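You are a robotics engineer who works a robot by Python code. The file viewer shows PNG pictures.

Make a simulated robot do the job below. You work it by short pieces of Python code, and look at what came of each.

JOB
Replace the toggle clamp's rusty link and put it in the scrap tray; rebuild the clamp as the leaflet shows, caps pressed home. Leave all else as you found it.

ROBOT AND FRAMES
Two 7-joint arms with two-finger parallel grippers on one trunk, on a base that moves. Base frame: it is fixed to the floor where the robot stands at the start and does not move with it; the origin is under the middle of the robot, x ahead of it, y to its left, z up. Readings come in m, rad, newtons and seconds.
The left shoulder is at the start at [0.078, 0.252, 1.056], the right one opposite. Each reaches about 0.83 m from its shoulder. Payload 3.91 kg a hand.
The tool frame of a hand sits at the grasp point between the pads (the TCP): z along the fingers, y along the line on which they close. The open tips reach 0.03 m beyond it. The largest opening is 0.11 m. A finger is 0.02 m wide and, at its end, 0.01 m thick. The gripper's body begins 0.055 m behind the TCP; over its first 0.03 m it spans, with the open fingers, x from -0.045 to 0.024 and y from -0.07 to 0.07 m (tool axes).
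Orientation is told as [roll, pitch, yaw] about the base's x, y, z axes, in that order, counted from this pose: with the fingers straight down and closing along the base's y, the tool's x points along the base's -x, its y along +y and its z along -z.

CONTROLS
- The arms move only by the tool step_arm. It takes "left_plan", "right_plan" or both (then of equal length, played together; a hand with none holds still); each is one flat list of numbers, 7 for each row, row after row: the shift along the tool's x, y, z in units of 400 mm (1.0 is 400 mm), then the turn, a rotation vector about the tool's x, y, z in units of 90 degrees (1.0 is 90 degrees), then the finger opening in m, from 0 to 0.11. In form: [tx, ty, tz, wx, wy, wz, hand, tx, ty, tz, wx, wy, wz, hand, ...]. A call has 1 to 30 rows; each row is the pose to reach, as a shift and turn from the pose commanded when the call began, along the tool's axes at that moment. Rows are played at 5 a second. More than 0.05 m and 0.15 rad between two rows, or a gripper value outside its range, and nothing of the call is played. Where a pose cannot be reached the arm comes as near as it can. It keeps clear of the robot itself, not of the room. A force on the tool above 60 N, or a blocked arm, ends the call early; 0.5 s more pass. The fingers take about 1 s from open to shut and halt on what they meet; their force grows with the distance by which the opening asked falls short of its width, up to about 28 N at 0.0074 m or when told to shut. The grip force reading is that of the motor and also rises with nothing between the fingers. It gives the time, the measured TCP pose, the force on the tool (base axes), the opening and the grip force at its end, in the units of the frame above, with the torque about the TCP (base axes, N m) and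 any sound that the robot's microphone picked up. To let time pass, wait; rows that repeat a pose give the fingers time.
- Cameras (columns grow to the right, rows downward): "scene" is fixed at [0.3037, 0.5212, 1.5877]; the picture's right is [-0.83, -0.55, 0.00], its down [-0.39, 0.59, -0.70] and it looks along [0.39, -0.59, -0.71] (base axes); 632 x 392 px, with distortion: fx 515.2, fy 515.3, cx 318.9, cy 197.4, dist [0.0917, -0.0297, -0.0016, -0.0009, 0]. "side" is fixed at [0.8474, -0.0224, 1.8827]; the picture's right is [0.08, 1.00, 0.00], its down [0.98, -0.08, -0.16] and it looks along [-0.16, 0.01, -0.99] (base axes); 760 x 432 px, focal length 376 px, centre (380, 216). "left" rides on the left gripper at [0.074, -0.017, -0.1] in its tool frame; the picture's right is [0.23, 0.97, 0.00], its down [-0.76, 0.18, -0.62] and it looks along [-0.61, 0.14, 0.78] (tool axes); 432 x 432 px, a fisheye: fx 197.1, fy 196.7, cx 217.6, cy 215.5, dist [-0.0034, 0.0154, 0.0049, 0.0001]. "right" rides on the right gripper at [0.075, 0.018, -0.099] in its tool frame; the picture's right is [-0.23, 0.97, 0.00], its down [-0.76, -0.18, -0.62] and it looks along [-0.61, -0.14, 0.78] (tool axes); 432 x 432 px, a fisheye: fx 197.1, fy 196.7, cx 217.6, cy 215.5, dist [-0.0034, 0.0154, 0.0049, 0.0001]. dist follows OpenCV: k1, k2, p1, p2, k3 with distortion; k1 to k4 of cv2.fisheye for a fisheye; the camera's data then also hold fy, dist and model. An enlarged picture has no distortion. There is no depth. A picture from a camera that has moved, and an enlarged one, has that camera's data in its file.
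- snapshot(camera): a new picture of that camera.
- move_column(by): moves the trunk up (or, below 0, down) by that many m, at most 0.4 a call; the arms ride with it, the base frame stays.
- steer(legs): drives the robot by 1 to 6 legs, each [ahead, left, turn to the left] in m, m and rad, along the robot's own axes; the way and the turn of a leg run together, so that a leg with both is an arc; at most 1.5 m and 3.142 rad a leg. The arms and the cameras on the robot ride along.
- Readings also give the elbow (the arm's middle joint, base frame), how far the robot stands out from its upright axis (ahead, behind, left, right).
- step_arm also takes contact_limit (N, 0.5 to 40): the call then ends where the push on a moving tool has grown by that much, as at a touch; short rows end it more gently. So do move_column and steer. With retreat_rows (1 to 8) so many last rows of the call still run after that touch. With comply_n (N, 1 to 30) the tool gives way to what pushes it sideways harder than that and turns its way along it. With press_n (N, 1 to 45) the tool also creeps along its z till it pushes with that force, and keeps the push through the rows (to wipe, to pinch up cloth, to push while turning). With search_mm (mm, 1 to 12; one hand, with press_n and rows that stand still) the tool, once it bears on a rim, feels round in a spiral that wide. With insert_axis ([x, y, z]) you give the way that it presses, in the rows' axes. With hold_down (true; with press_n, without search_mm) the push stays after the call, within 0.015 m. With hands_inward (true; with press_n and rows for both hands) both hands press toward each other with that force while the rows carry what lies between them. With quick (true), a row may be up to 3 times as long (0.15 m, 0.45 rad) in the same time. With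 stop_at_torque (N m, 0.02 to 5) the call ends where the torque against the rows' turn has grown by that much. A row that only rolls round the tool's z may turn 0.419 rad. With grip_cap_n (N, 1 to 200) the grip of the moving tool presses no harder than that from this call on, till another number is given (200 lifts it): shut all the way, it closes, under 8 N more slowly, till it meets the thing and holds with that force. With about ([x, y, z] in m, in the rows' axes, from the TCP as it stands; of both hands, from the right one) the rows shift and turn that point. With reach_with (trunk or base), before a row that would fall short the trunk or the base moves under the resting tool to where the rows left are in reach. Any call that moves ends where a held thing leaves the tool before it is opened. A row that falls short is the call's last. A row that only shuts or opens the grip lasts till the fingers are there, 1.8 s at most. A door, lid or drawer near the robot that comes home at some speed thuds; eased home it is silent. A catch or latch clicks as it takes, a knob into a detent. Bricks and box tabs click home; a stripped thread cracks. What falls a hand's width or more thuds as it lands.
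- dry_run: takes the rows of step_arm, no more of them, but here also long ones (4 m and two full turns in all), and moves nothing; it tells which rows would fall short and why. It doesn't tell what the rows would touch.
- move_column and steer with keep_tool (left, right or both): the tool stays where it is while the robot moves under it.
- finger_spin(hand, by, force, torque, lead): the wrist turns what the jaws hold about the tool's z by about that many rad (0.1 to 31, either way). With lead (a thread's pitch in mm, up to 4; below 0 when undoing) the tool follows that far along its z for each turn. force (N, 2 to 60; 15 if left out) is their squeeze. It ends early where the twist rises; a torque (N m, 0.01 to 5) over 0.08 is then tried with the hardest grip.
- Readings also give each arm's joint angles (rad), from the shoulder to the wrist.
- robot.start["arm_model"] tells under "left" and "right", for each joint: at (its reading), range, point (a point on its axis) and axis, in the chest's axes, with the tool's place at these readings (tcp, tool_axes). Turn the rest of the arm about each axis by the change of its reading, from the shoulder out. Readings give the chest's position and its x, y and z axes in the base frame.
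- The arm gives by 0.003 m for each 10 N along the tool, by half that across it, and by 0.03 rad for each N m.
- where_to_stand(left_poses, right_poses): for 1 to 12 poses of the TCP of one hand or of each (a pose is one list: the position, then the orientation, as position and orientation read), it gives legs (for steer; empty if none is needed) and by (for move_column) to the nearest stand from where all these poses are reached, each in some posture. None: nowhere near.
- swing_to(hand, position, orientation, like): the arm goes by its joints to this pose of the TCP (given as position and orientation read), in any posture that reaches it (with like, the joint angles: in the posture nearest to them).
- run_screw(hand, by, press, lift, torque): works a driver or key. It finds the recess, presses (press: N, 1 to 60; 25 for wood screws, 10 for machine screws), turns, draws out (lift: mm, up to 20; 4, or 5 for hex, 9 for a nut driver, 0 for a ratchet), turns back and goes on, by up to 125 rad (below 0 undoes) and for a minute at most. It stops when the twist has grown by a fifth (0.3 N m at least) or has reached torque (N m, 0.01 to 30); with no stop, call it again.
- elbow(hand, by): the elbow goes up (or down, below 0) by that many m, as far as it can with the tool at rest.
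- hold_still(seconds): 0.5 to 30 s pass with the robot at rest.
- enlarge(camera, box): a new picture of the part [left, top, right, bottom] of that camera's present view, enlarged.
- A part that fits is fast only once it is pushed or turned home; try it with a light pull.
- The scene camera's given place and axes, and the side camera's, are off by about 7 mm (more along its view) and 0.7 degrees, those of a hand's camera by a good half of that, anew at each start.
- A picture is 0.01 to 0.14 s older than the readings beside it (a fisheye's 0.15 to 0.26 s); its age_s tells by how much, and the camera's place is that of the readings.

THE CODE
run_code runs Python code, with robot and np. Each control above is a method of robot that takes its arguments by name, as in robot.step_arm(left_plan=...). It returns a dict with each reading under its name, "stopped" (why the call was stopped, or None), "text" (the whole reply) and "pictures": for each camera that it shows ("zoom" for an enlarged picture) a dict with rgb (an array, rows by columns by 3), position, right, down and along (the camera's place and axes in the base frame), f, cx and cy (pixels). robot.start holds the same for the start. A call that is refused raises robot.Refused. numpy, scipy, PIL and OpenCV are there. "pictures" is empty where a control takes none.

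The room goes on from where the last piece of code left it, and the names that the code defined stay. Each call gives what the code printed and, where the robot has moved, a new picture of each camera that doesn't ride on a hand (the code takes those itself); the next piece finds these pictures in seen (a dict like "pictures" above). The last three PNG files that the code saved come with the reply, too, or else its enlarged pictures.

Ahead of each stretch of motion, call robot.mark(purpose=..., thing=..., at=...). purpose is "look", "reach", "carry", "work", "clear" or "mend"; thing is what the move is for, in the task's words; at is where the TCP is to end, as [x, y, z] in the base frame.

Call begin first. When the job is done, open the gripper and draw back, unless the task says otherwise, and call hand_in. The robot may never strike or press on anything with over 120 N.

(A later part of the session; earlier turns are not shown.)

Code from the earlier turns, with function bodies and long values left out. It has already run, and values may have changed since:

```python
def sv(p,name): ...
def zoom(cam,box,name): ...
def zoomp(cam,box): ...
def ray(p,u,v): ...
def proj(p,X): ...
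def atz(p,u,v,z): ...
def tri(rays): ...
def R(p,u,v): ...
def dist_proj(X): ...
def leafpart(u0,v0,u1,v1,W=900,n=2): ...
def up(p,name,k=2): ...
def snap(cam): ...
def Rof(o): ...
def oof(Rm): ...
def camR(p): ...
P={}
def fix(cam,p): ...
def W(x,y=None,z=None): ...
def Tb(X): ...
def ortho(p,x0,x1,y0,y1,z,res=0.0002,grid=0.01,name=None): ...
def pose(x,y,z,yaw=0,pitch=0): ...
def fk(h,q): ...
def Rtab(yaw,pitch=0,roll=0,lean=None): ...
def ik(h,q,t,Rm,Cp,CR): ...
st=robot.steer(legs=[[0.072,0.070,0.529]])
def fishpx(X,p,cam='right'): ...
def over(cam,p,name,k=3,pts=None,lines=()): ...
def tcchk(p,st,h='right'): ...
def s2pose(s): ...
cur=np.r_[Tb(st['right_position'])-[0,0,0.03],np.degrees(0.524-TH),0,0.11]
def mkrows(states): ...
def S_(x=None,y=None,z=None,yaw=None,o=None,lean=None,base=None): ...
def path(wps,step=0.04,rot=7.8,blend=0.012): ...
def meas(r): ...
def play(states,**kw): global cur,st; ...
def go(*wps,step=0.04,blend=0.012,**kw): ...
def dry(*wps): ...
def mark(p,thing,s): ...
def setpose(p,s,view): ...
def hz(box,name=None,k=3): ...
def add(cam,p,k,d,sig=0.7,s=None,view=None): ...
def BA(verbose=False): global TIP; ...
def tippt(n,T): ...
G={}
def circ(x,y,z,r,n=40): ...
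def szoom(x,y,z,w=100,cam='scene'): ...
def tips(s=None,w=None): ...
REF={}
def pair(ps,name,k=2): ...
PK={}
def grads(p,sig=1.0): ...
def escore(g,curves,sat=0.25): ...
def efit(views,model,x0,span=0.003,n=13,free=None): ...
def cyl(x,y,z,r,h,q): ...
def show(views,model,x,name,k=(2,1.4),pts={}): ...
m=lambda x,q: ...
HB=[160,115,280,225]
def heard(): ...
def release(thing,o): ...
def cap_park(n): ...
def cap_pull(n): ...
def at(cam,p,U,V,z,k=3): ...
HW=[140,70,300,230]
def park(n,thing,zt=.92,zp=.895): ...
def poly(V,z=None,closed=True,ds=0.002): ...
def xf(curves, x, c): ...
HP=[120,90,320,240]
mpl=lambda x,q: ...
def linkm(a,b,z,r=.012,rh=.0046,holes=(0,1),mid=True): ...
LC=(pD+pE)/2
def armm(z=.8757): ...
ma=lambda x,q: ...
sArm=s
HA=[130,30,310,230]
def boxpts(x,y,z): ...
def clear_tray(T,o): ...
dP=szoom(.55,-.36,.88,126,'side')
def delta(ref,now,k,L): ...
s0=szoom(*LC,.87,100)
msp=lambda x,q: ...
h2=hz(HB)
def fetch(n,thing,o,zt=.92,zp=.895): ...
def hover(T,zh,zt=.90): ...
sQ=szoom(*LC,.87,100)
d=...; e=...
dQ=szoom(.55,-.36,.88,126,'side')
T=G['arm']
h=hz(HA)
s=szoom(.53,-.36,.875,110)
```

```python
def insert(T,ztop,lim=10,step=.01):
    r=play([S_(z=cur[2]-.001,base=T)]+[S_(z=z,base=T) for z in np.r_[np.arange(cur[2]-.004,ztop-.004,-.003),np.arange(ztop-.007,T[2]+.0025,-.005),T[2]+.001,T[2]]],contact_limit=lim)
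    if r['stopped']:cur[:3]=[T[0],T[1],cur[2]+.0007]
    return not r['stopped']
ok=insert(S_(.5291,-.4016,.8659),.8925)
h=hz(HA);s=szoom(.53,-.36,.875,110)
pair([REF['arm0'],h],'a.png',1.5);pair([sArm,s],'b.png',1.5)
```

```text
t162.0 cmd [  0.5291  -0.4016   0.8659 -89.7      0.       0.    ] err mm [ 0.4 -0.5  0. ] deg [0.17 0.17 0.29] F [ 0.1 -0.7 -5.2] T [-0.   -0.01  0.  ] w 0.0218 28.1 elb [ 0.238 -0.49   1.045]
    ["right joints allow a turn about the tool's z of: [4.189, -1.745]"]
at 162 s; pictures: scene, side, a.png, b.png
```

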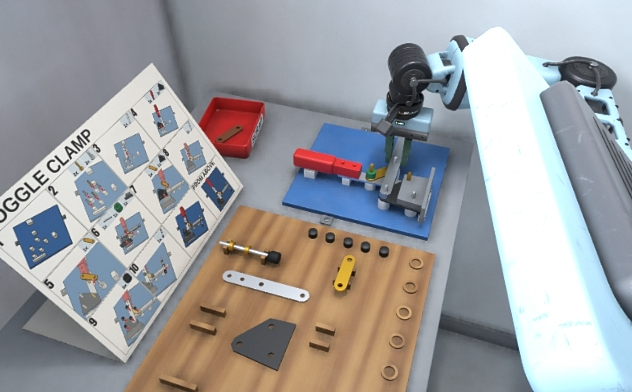

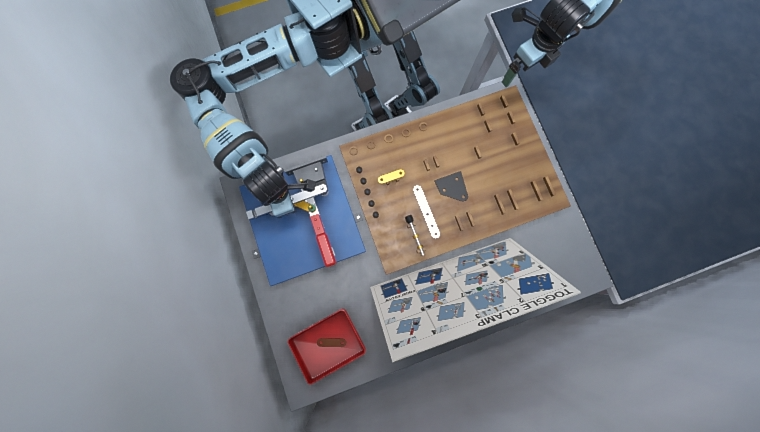

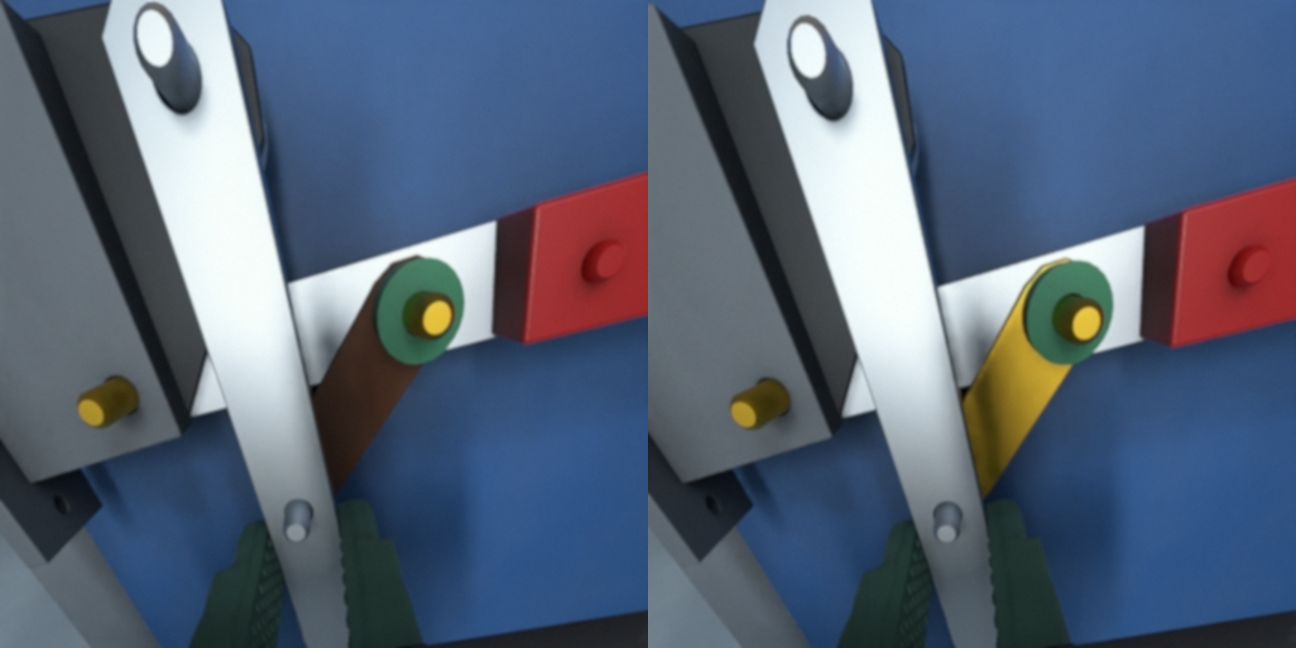

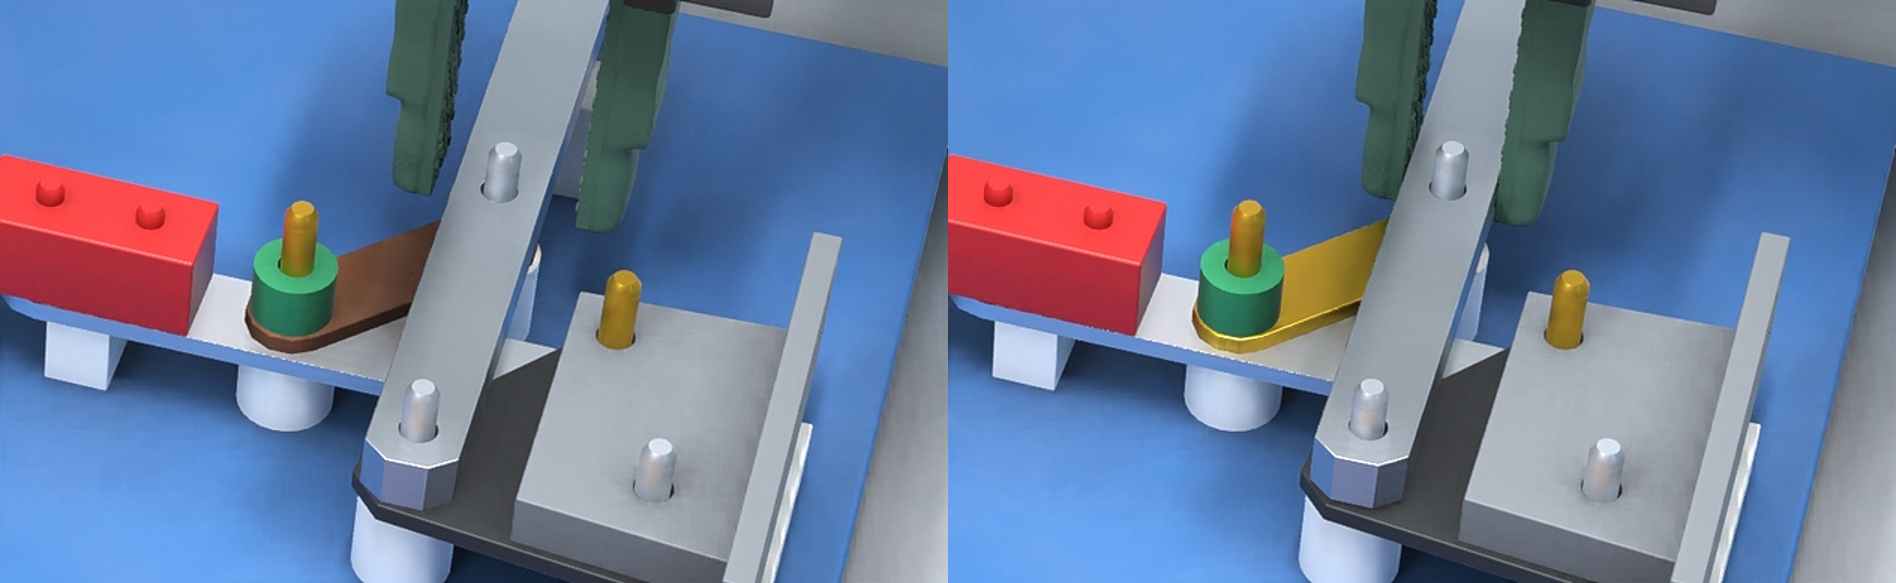

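```python
play([S_(z=.8648)]);release('clamp arm',.035)
PK['link'][2]=.8433
fetch('link','upper link',.035,zp=.90)
a_=np.array([.553,-.1055-.029]);b_=np.array([.553,-.1055+.029]);c_=(a_+b_)/2
ml=lambda x,q:xf(linkm(a_,b_,.8471,r=.0107,rh=.0046),x,c_)
h=hz(HW);x=efit([('right',h)],ml,[0,0,0,0],span=.0015);x0=efit([('right',REF['linkR'])],ml,[0,0,0,0],span=.0015);print(x*1e3,x0*1e3)
show([('right',h),('scene',szoom(*c_,.85,100))],ml,x,'a.png',pts=tips())
```

```text
t162.4 cmd [  0.5291  -0.4016   0.8648 -89.7      0.       0.    ] err mm [ 1.4 -1.3 -0.5] deg [0.17 0.17 0.29] F [ 0.4  0.4 -4. ] T [0.06 0.   0.01] w 0.0218 27.8 elb [ 0.238 -0.49   1.045]
    ["right joints allow a turn about the tool's z of: [4.189, -1.745]"]
t162.9 cmd [  0.5291  -0.4016   0.8648 -89.7      0.       0.035 ] err mm [ 1.5 -1.5 -0.3] deg [0.06 0.17 0.29] F [0.  0.5 0.8] T [-0.04 -0.02  0.01] w 0.0349 0.0 elb [ 0.236 -0.487  1.043]
    ["right joints allow a turn about the tool's z of: [4.189, -1.745]"]
t166.4 cmd [  0.553   -0.1055   0.8433 -90.       0.       0.035 ] err mm [-0.2  0.1 -1.2] deg [-0.23  0.17  0.07] F [ 0.5 -1.1 -0.2] T [ 0.04  0.03 -0.03] w 0.0349 0.0 elb [ 0.443 -0.395  1.069]
    ["right joints allow a turn about the tool's z of: [3.142, -2.618]"]
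[-0.034  -1.3408 -0.1087 -0.9047] [ 0.1215 -0.7912 -0.121  -0.7688]
at 166 s; pictures: scene, side, a.png
```

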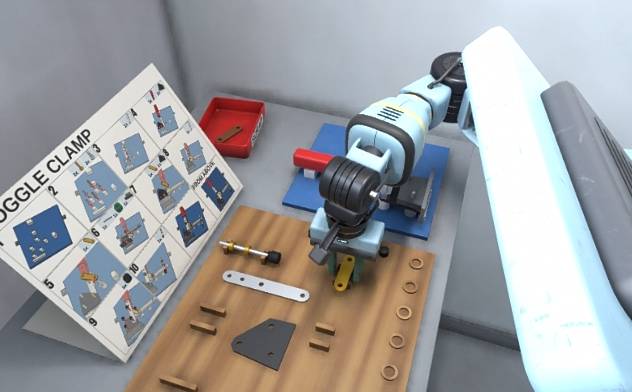

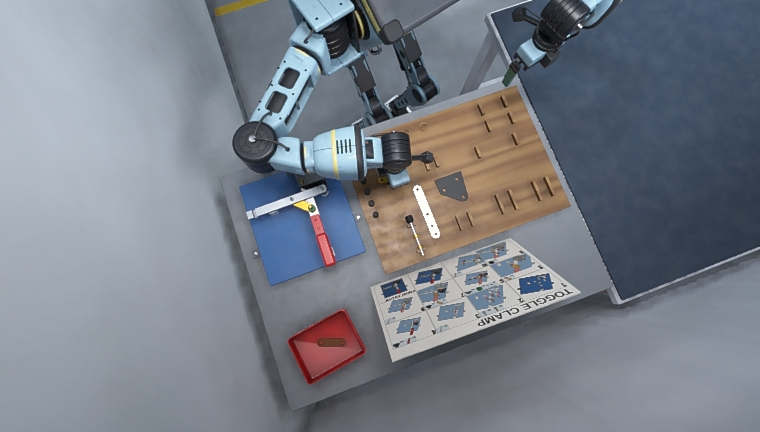

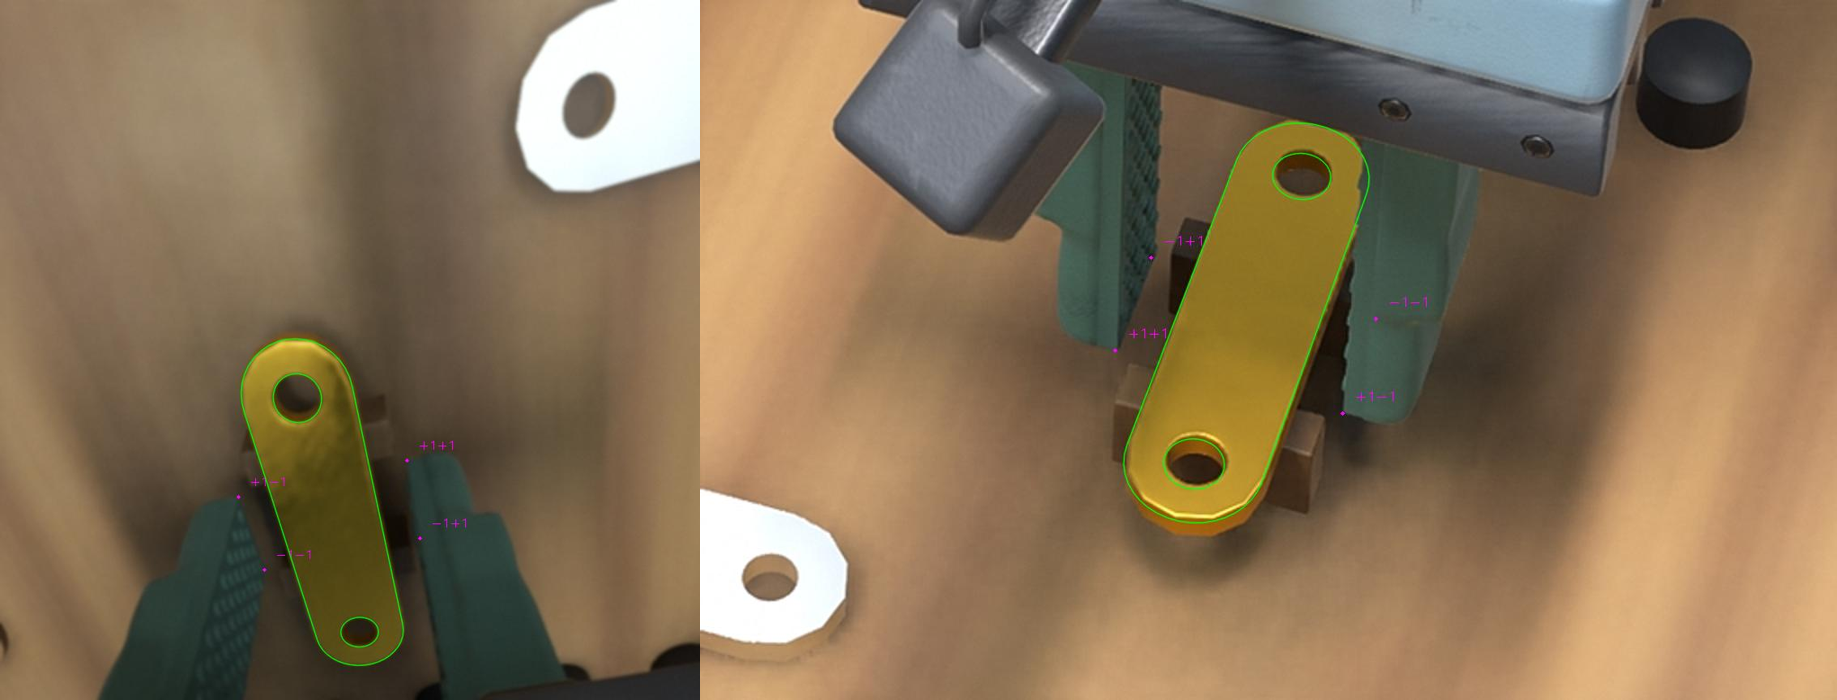

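```python
play([S_(.5529,-.1061,.8425)]);play([S_(o=0)])
T=G['link'];mark('carry','upper link',T)
hover(T,.899)
h=hz(HW);s=szoom(*LC,.88,100)
pair([REF['link1'],h],'a.png',2.2);over('scene',s,'b.png',2,pts={k:P[k] for k in P if k[0]=='q'})
```

```text
t166.9 cmd [  0.5529  -0.1061   0.8425 -90.       0.       0.035 ] err mm [ 1.6 -0.8 -0.4] deg [-0.23  0.17  0.07] F [ 0.3 -0.2 -1. ] T [ 0.01 -0.04 -0.01] w 0.0349 0.0 elb [ 0.445 -0.395  1.07 ]
    ["right joints allow a turn about the tool's z of: [3.142, -2.618]"]
t167.5 cmd [  0.5529  -0.1061   0.8425 -90.       0.       0.    ] err mm [ 1.7 -0.9 -0.4] deg [-0.23  0.17  0.07] F [0.7 0.1 0. ] T [-0.02 -0.04 -0.02] w 0.0216 28.2 elb [ 0.445 -0.395  1.07 ]
    ["right joints allow a turn about the tool's z of: [3.142, -2.618]"]
t170.7 cmd [   0.5495   -0.3662    0.899  -133.5355    0.        0.    ] err mm [ 0.8 -0.3 -0.1] deg [-0.08 -0.16  0.12] F [-0.1 -0.2 -0.6] T [ 0.03  0.01 -0.01] w 0.0216 28.2 elb [ 0.272 -0.484  1.051]
    ["right joints allow a turn about the tool's z of: [3.316, -2.618]"]
at 171 s; pictures: scene, side, a.png, b.png
```

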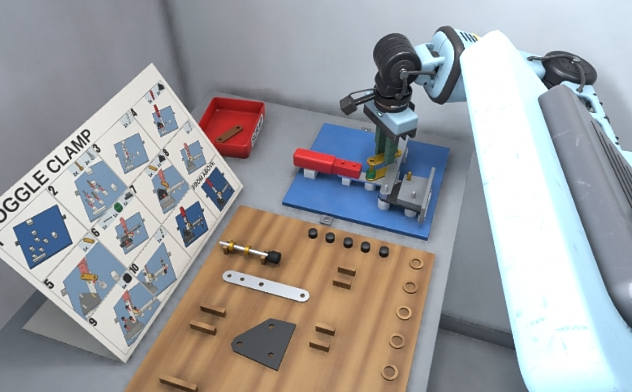

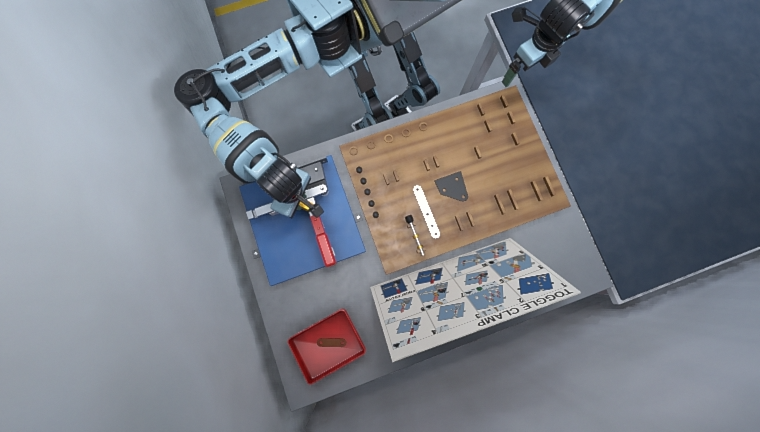

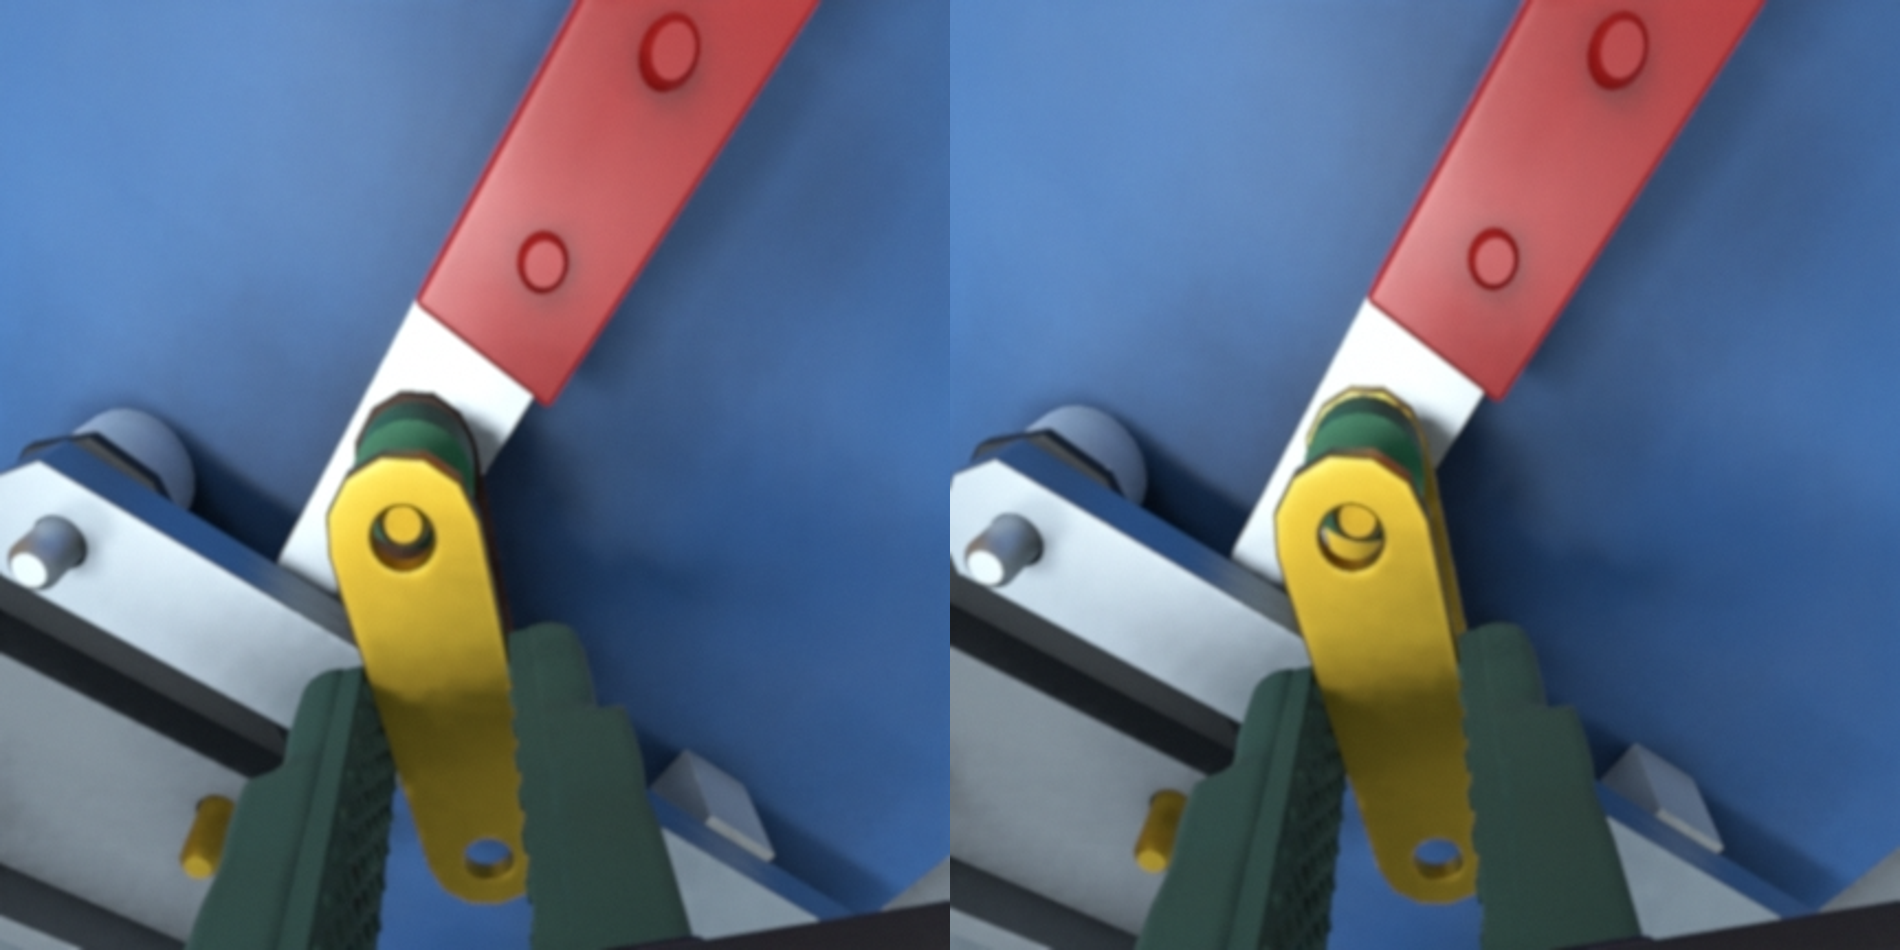

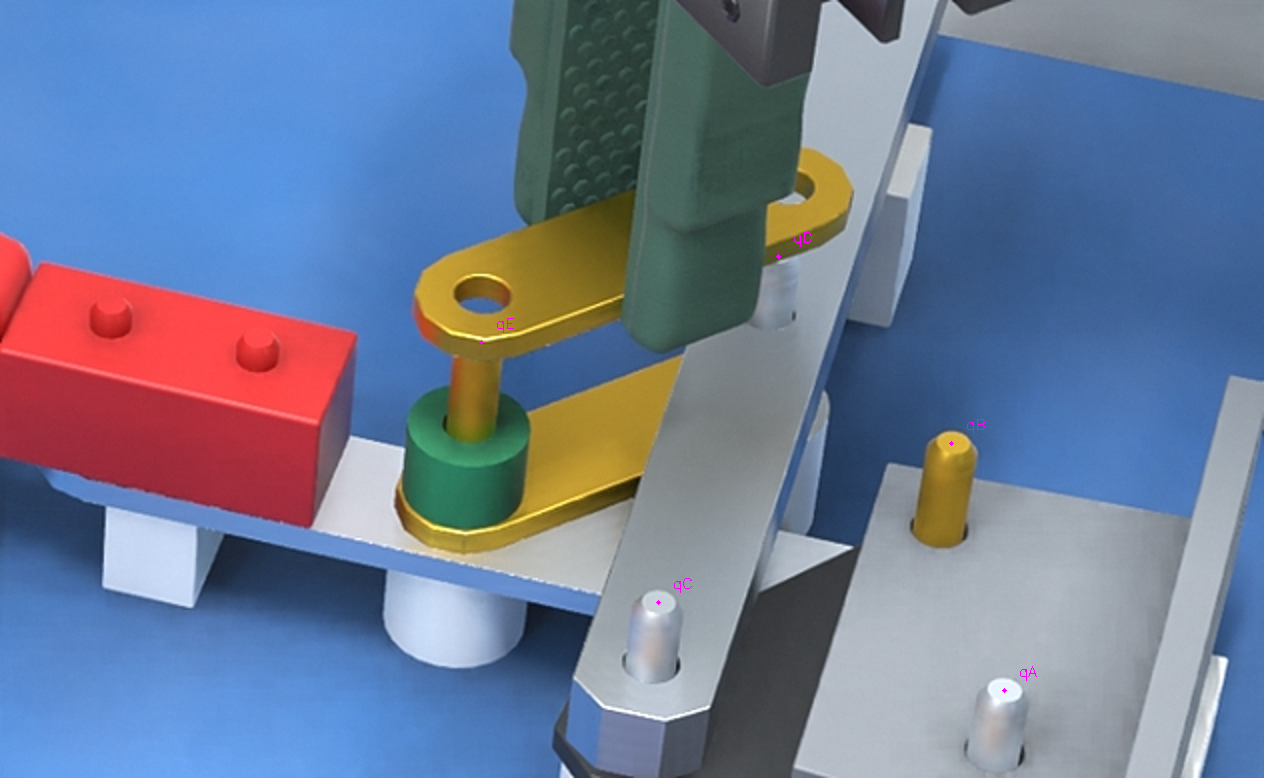

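```python
ok=insert(S_(.5498,-.3664,.8760),.895,lim=8)
s=szoom(*LC,.88,100);over('scene',s,'b.png',1,pts={})
if ok:
    release('upper link',.035)
    PK['plate'][2]=.8268
    fetch('plate','upper side plate',.09)
    h=hz(HP);pair([REF['plateR'],h,REF['plate1']],'a.png',1.5)
```

```text
t172.4 cmd [   0.5498   -0.3664    0.876  -133.5355    0.        0.    ] err mm [ 0.4 -0.2 -0.6] deg [-0.08 -0.16  0.12] F [ 1.2 -0.4 -1.3] T [ 0.    0.01 -0.02] w 0.0216 28.0 elb [ 0.27  -0.485  1.052]
    ["right joints allow a turn about the tool's z of: [3.316, -2.618]"]
t172.9 cmd [   0.5498   -0.3664    0.876  -133.5355    0.        0.035 ] err mm [ 0.4 -0.2 -0.6] deg [-0.08 -0.16  0.12] F [-0.5  0.   0. ] T [-0.03  0.02  0.04] w 0.0348 0.1 elb [ 0.27  -0.485  1.052]
    ["right joints allow a turn about the tool's z of: [3.316, -2.618]"]
t176.9 cmd [   0.645     0.05      0.8268 -181.5       0.        0.09  ] err mm [-0.1 -0.5 -0.3] deg [-0.23  0.12  0.19] F [ 0.9 -0.5 -0.3] T [0.   0.04 0.01] w 0.0888 0.1 elb [ 0.537 -0.232  1.071]
    ["right joints allow a turn about the tool's z of: [1.571, -4.189]"]
at 177 s; pictures: scene, side, b.png, a.png
```

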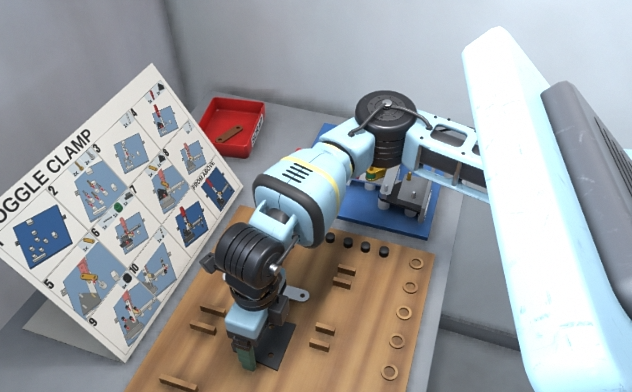

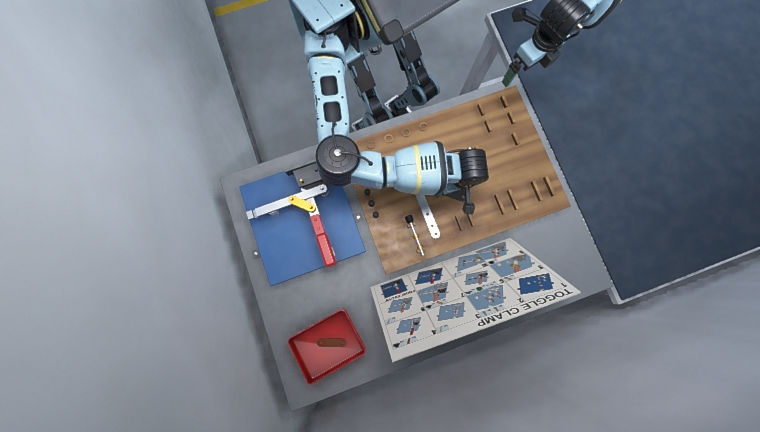

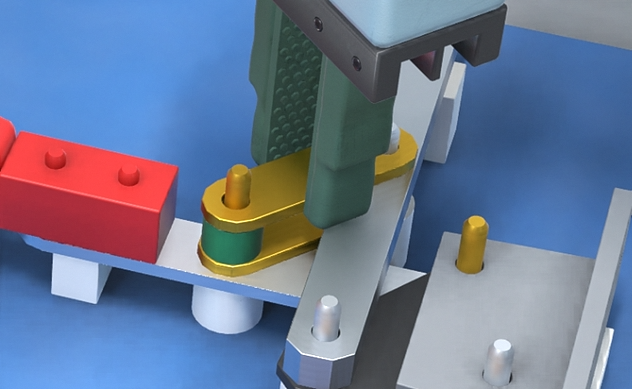

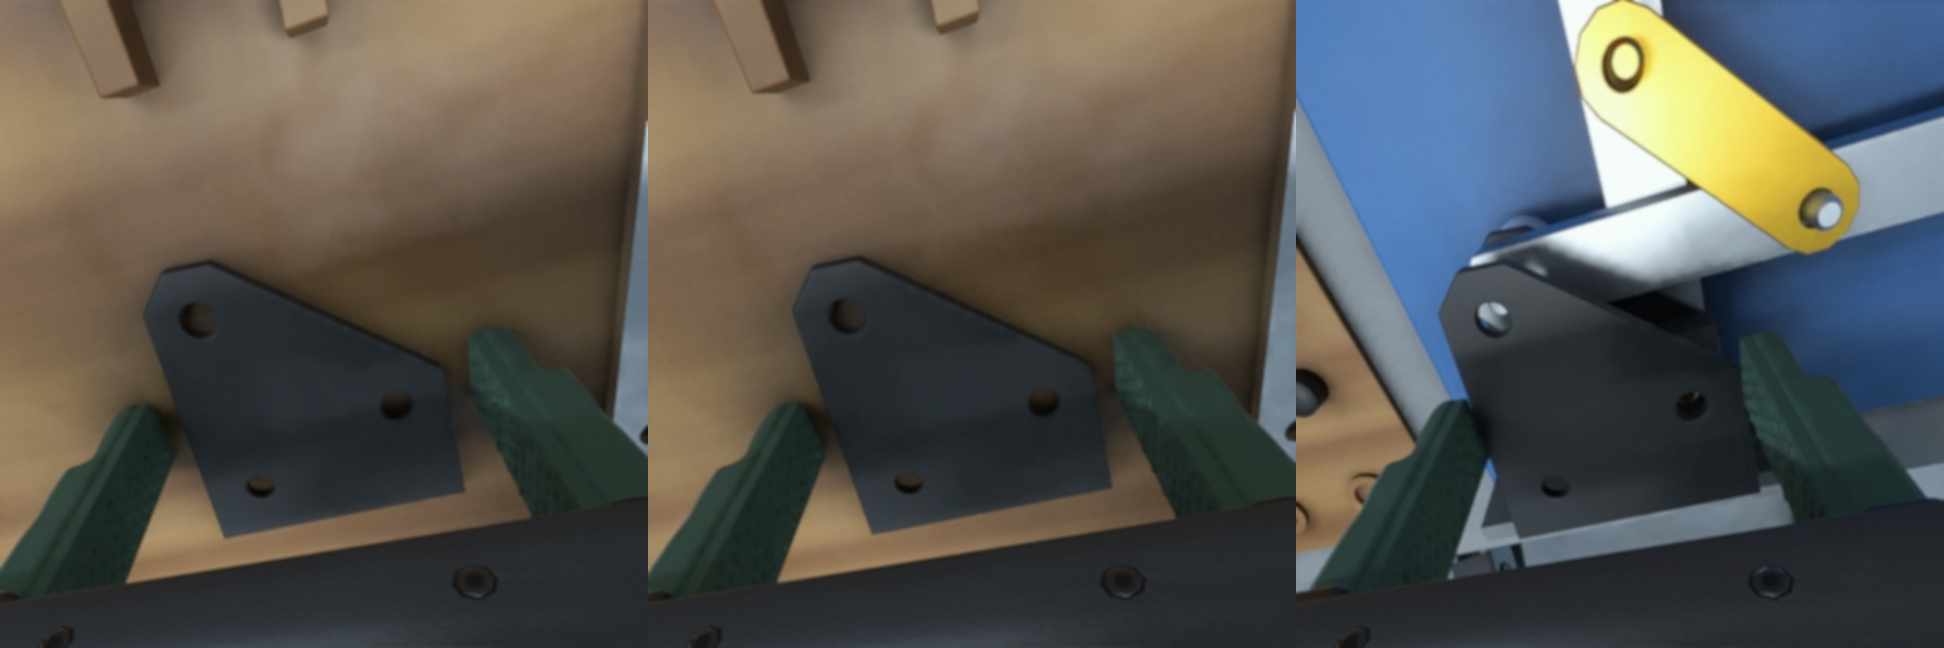

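```python
d,e=delta(REF['plateR'],h,1.5,[((198,319),(199,316),.8306),((396,405),(396,402),.8306),((260,486),(260,482),.8306),((464,490),(463,486),.8306),((102,96),(106,93),.843),((287,32),(290,29),.843)]);print(d,e)
play([S_(.645+d[0],.05+d[1],.8259)]);play([S_(o=0)])
T=G['plate'];mark('carry','upper side plate',T)
hover(T,.899)
h=hz(HP);s=szoom(.51,-.33,.885,100)
pair([REF['plate1'],h],'a.png',2.2);over('scene',s,'b.png',2,pts={k:P[k] for k in P if k[0]=='q'})
```

```text
[ 0.0003 -0.0003 -0.0003] 0.83296982823137
t177.3 cmd [   0.6453    0.0497    0.8259 -181.5       0.        0.09  ] err mm [-0.4  0.   0.5] deg [-0.23  0.12  0.3 ] F [-1.6 -1.6  1.7] T [0.07 0.04 0.15] w 0.0885 0.1 elb [ 0.537 -0.232  1.071]
    ["right joints allow a turn about the tool's z of: [1.571, -4.189]"]
t178.3 cmd [   0.6453    0.0497    0.8259 -181.5       0.        0.    ] err mm [-0.  -0.4  0.4] deg [ 0.    0.11 -0.1 ] F [0.7 0.5 2.2] T [-0.14  0.01  0.01] w 0.0773 28.7 elb [ 0.535 -0.236  1.069]
    ["right joints allow a turn about the tool's z of: [1.571, -4.189]"]
t182.4 cmd [   0.498    -0.3223    0.899  -181.5       0.        0.    ] err mm [-0.5 -0.8  0.3] deg [ 0.12  0.11 -0.21] F [-0.4  0.3 -2.7] T [-0.01 -0.02  0.04] w 0.0773 27.6 elb [ 0.249 -0.486  1.045]
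    ["right joints allow a turn about the tool's z of: [2.269, -3.665]"]
at 182 s; pictures: scene, side, a.png, b.png
```

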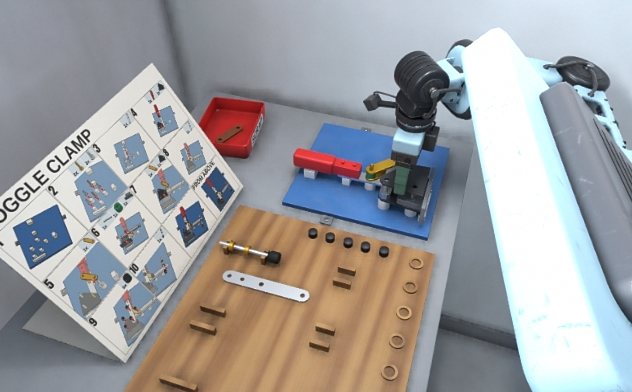

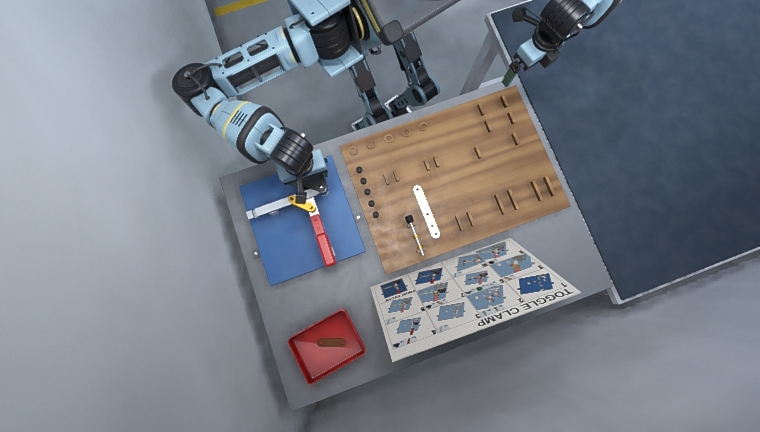

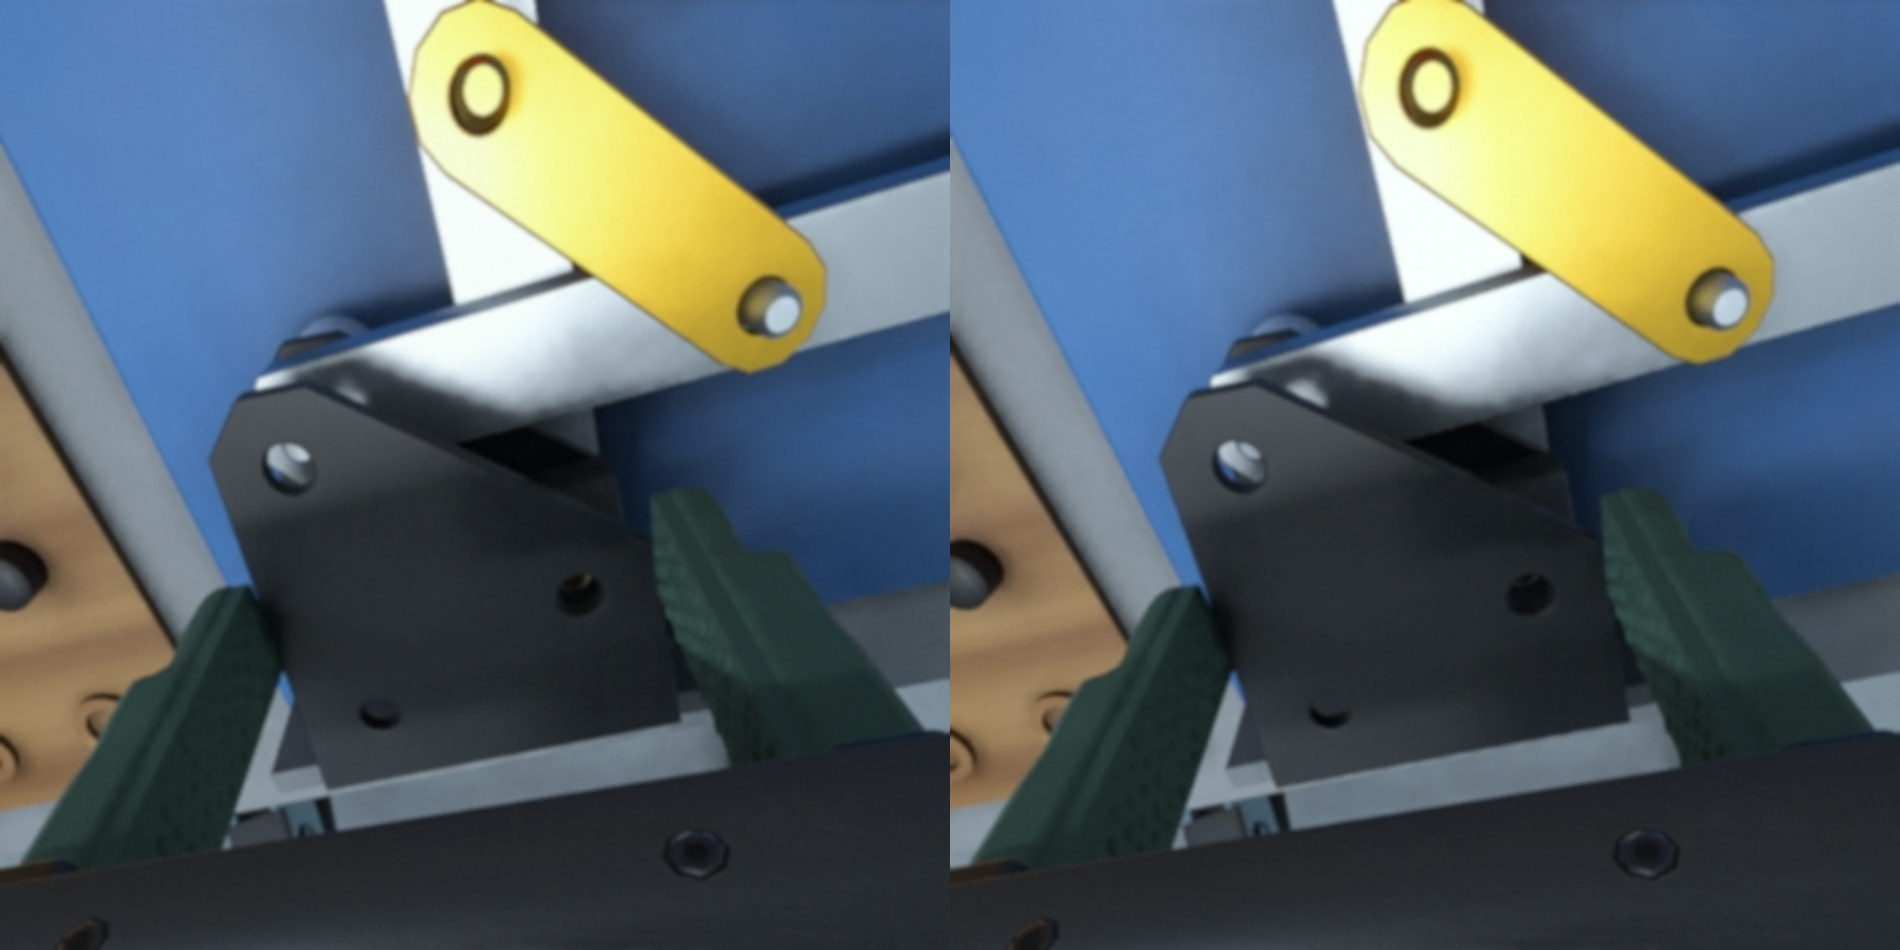

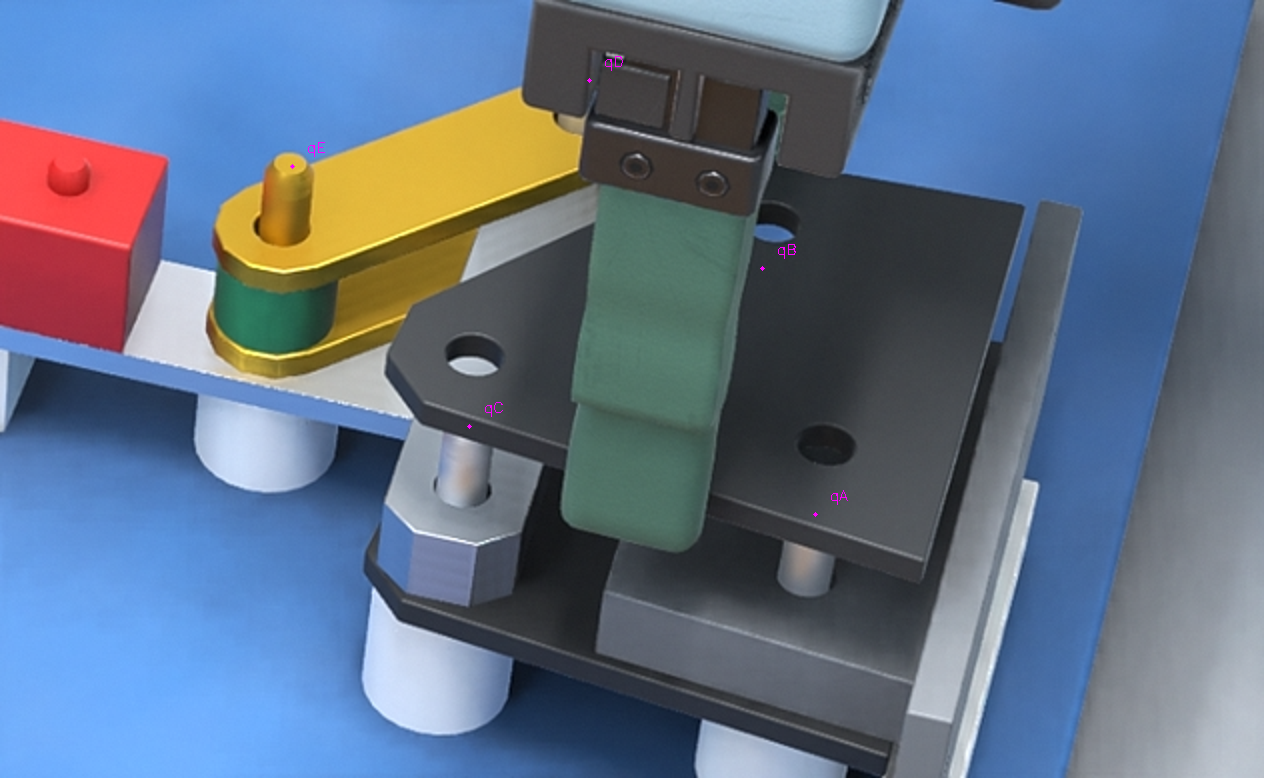

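```python
ok=insert(S_(.4976,-.3223,.8755,-181.05),.895,lim=10)
s=szoom(.51,-.33,.885,100);over('scene',s,'b.png',2,pts={k:P[k] for k in ('p1','p2','pnl','pnr')})
if ok and st['right_force'][2]<3:
    release('upper side plate',.09)
    PK['strap'][2]=.827
    fetch('strap','upper strap',.036)
    h=hz(HW);pair([REF['strapR'],h,REF['strap1']],'a.png',1.5)
    dS=szoom(.56,-.35,.88,126,'side');over('side',dS,'c.png',2,pts={k:P[k] for k in P if k[0] in 'qh'})
```

```text
t184.2 cmd [   0.4976   -0.3223    0.8755 -181.05      0.        0.    ] err mm [-0.7 -0.8  1.1] deg [ 0.    0.11 -0.21] F [ 0.7 -0.5  3.1] T [-0.    0.03 -0.02] w 0.0773 27.8 elb [ 0.245 -0.491  1.04 ]
    ["right joints allow a turn about the tool's z of: [2.269, -3.665]"]
at 184 s; pictures: scene, side, b.png
```

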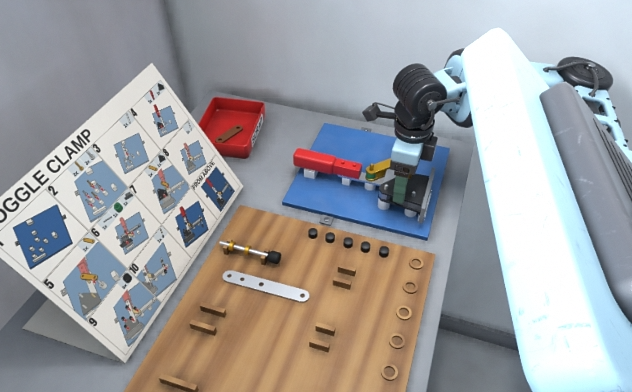

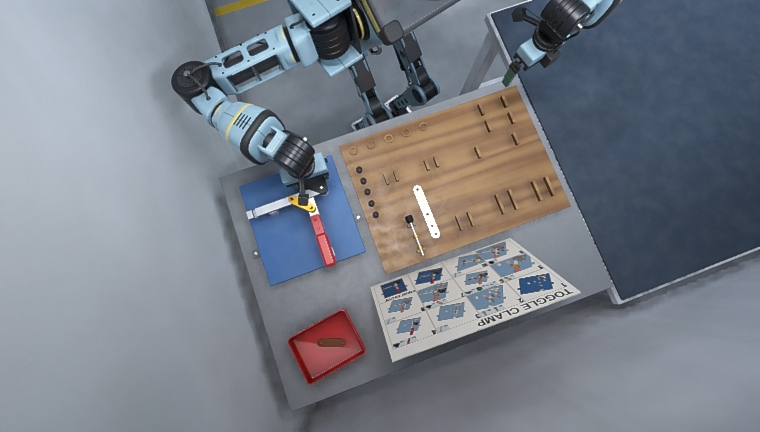

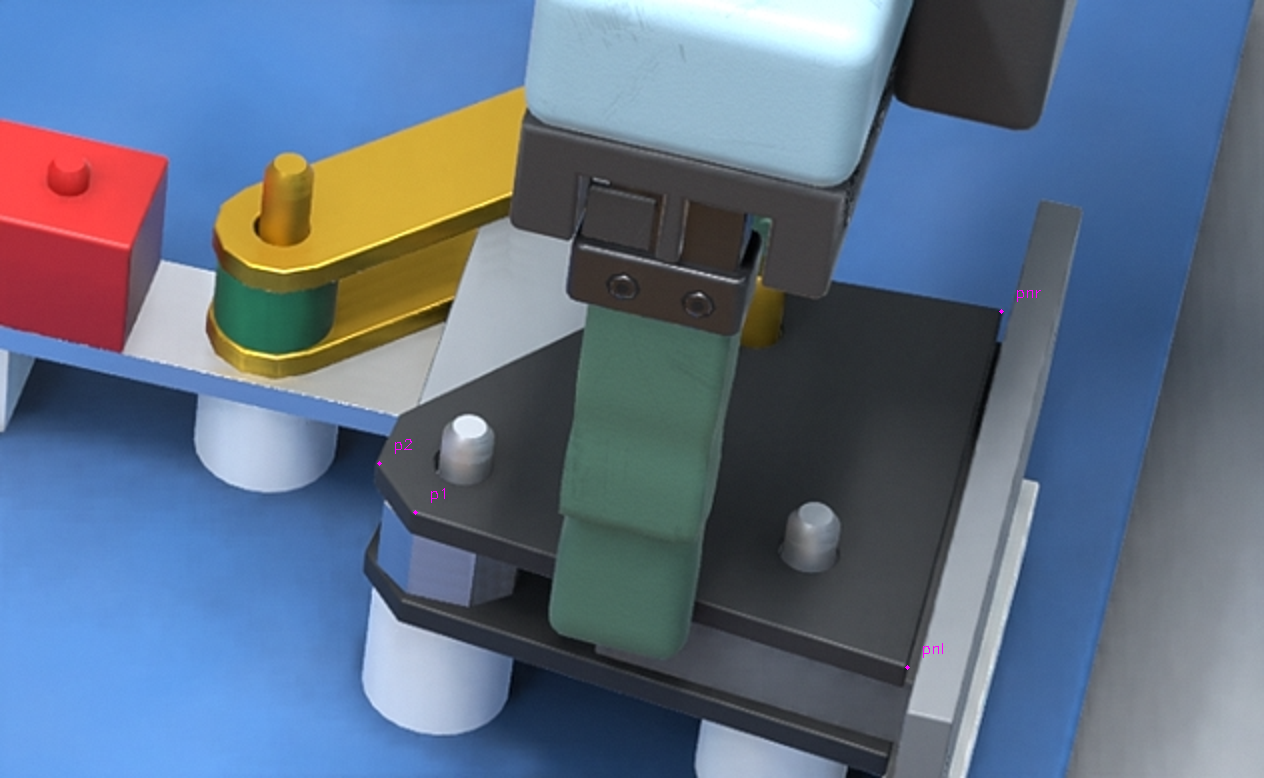

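```python
release('upper side plate',.09)
PK['strap'][2]=.827
fetch('strap','upper strap',.036)
h=hz(HW);pair([REF['strapR'],h,REF['strap1']],'a.png',1.5)
dS=szoom(.56,-.35,.88,126,'side');over('side',dS,'c.png',2,pts={k:P[k] for k in P if k in ('qE','qB','h1b','h2b')})
```

```text
t185.2 cmd [   0.4976   -0.3223    0.8755 -181.05      0.        0.09  ] err mm [-0.6 -0.9  1.4] deg [ 0.    0.11 -0.21] F [-0.5 -0.1 -0.2] T [-0.03  0.01  0.01] w 0.0905 0.0 elb [ 0.245 -0.491  1.04 ]
    ["right joints allow a turn about the tool's z of: [2.269, -3.665]"]
t188.6 cmd [   0.68    -0.045    0.827 -179.7      0.       0.036] err mm [-0.7  0.1  0.1] deg [-0.29  0.06  0.16] F [ 0.8  0.1 -0.2] T [ 0.    0.01 -0.01] w 0.0364 0.1 elb [ 0.51  -0.302  1.064]
    ["right joints allow a turn about the tool's z of: [1.92, -4.014]"]
at 189 s; pictures: scene, side, a.png, c.png
```

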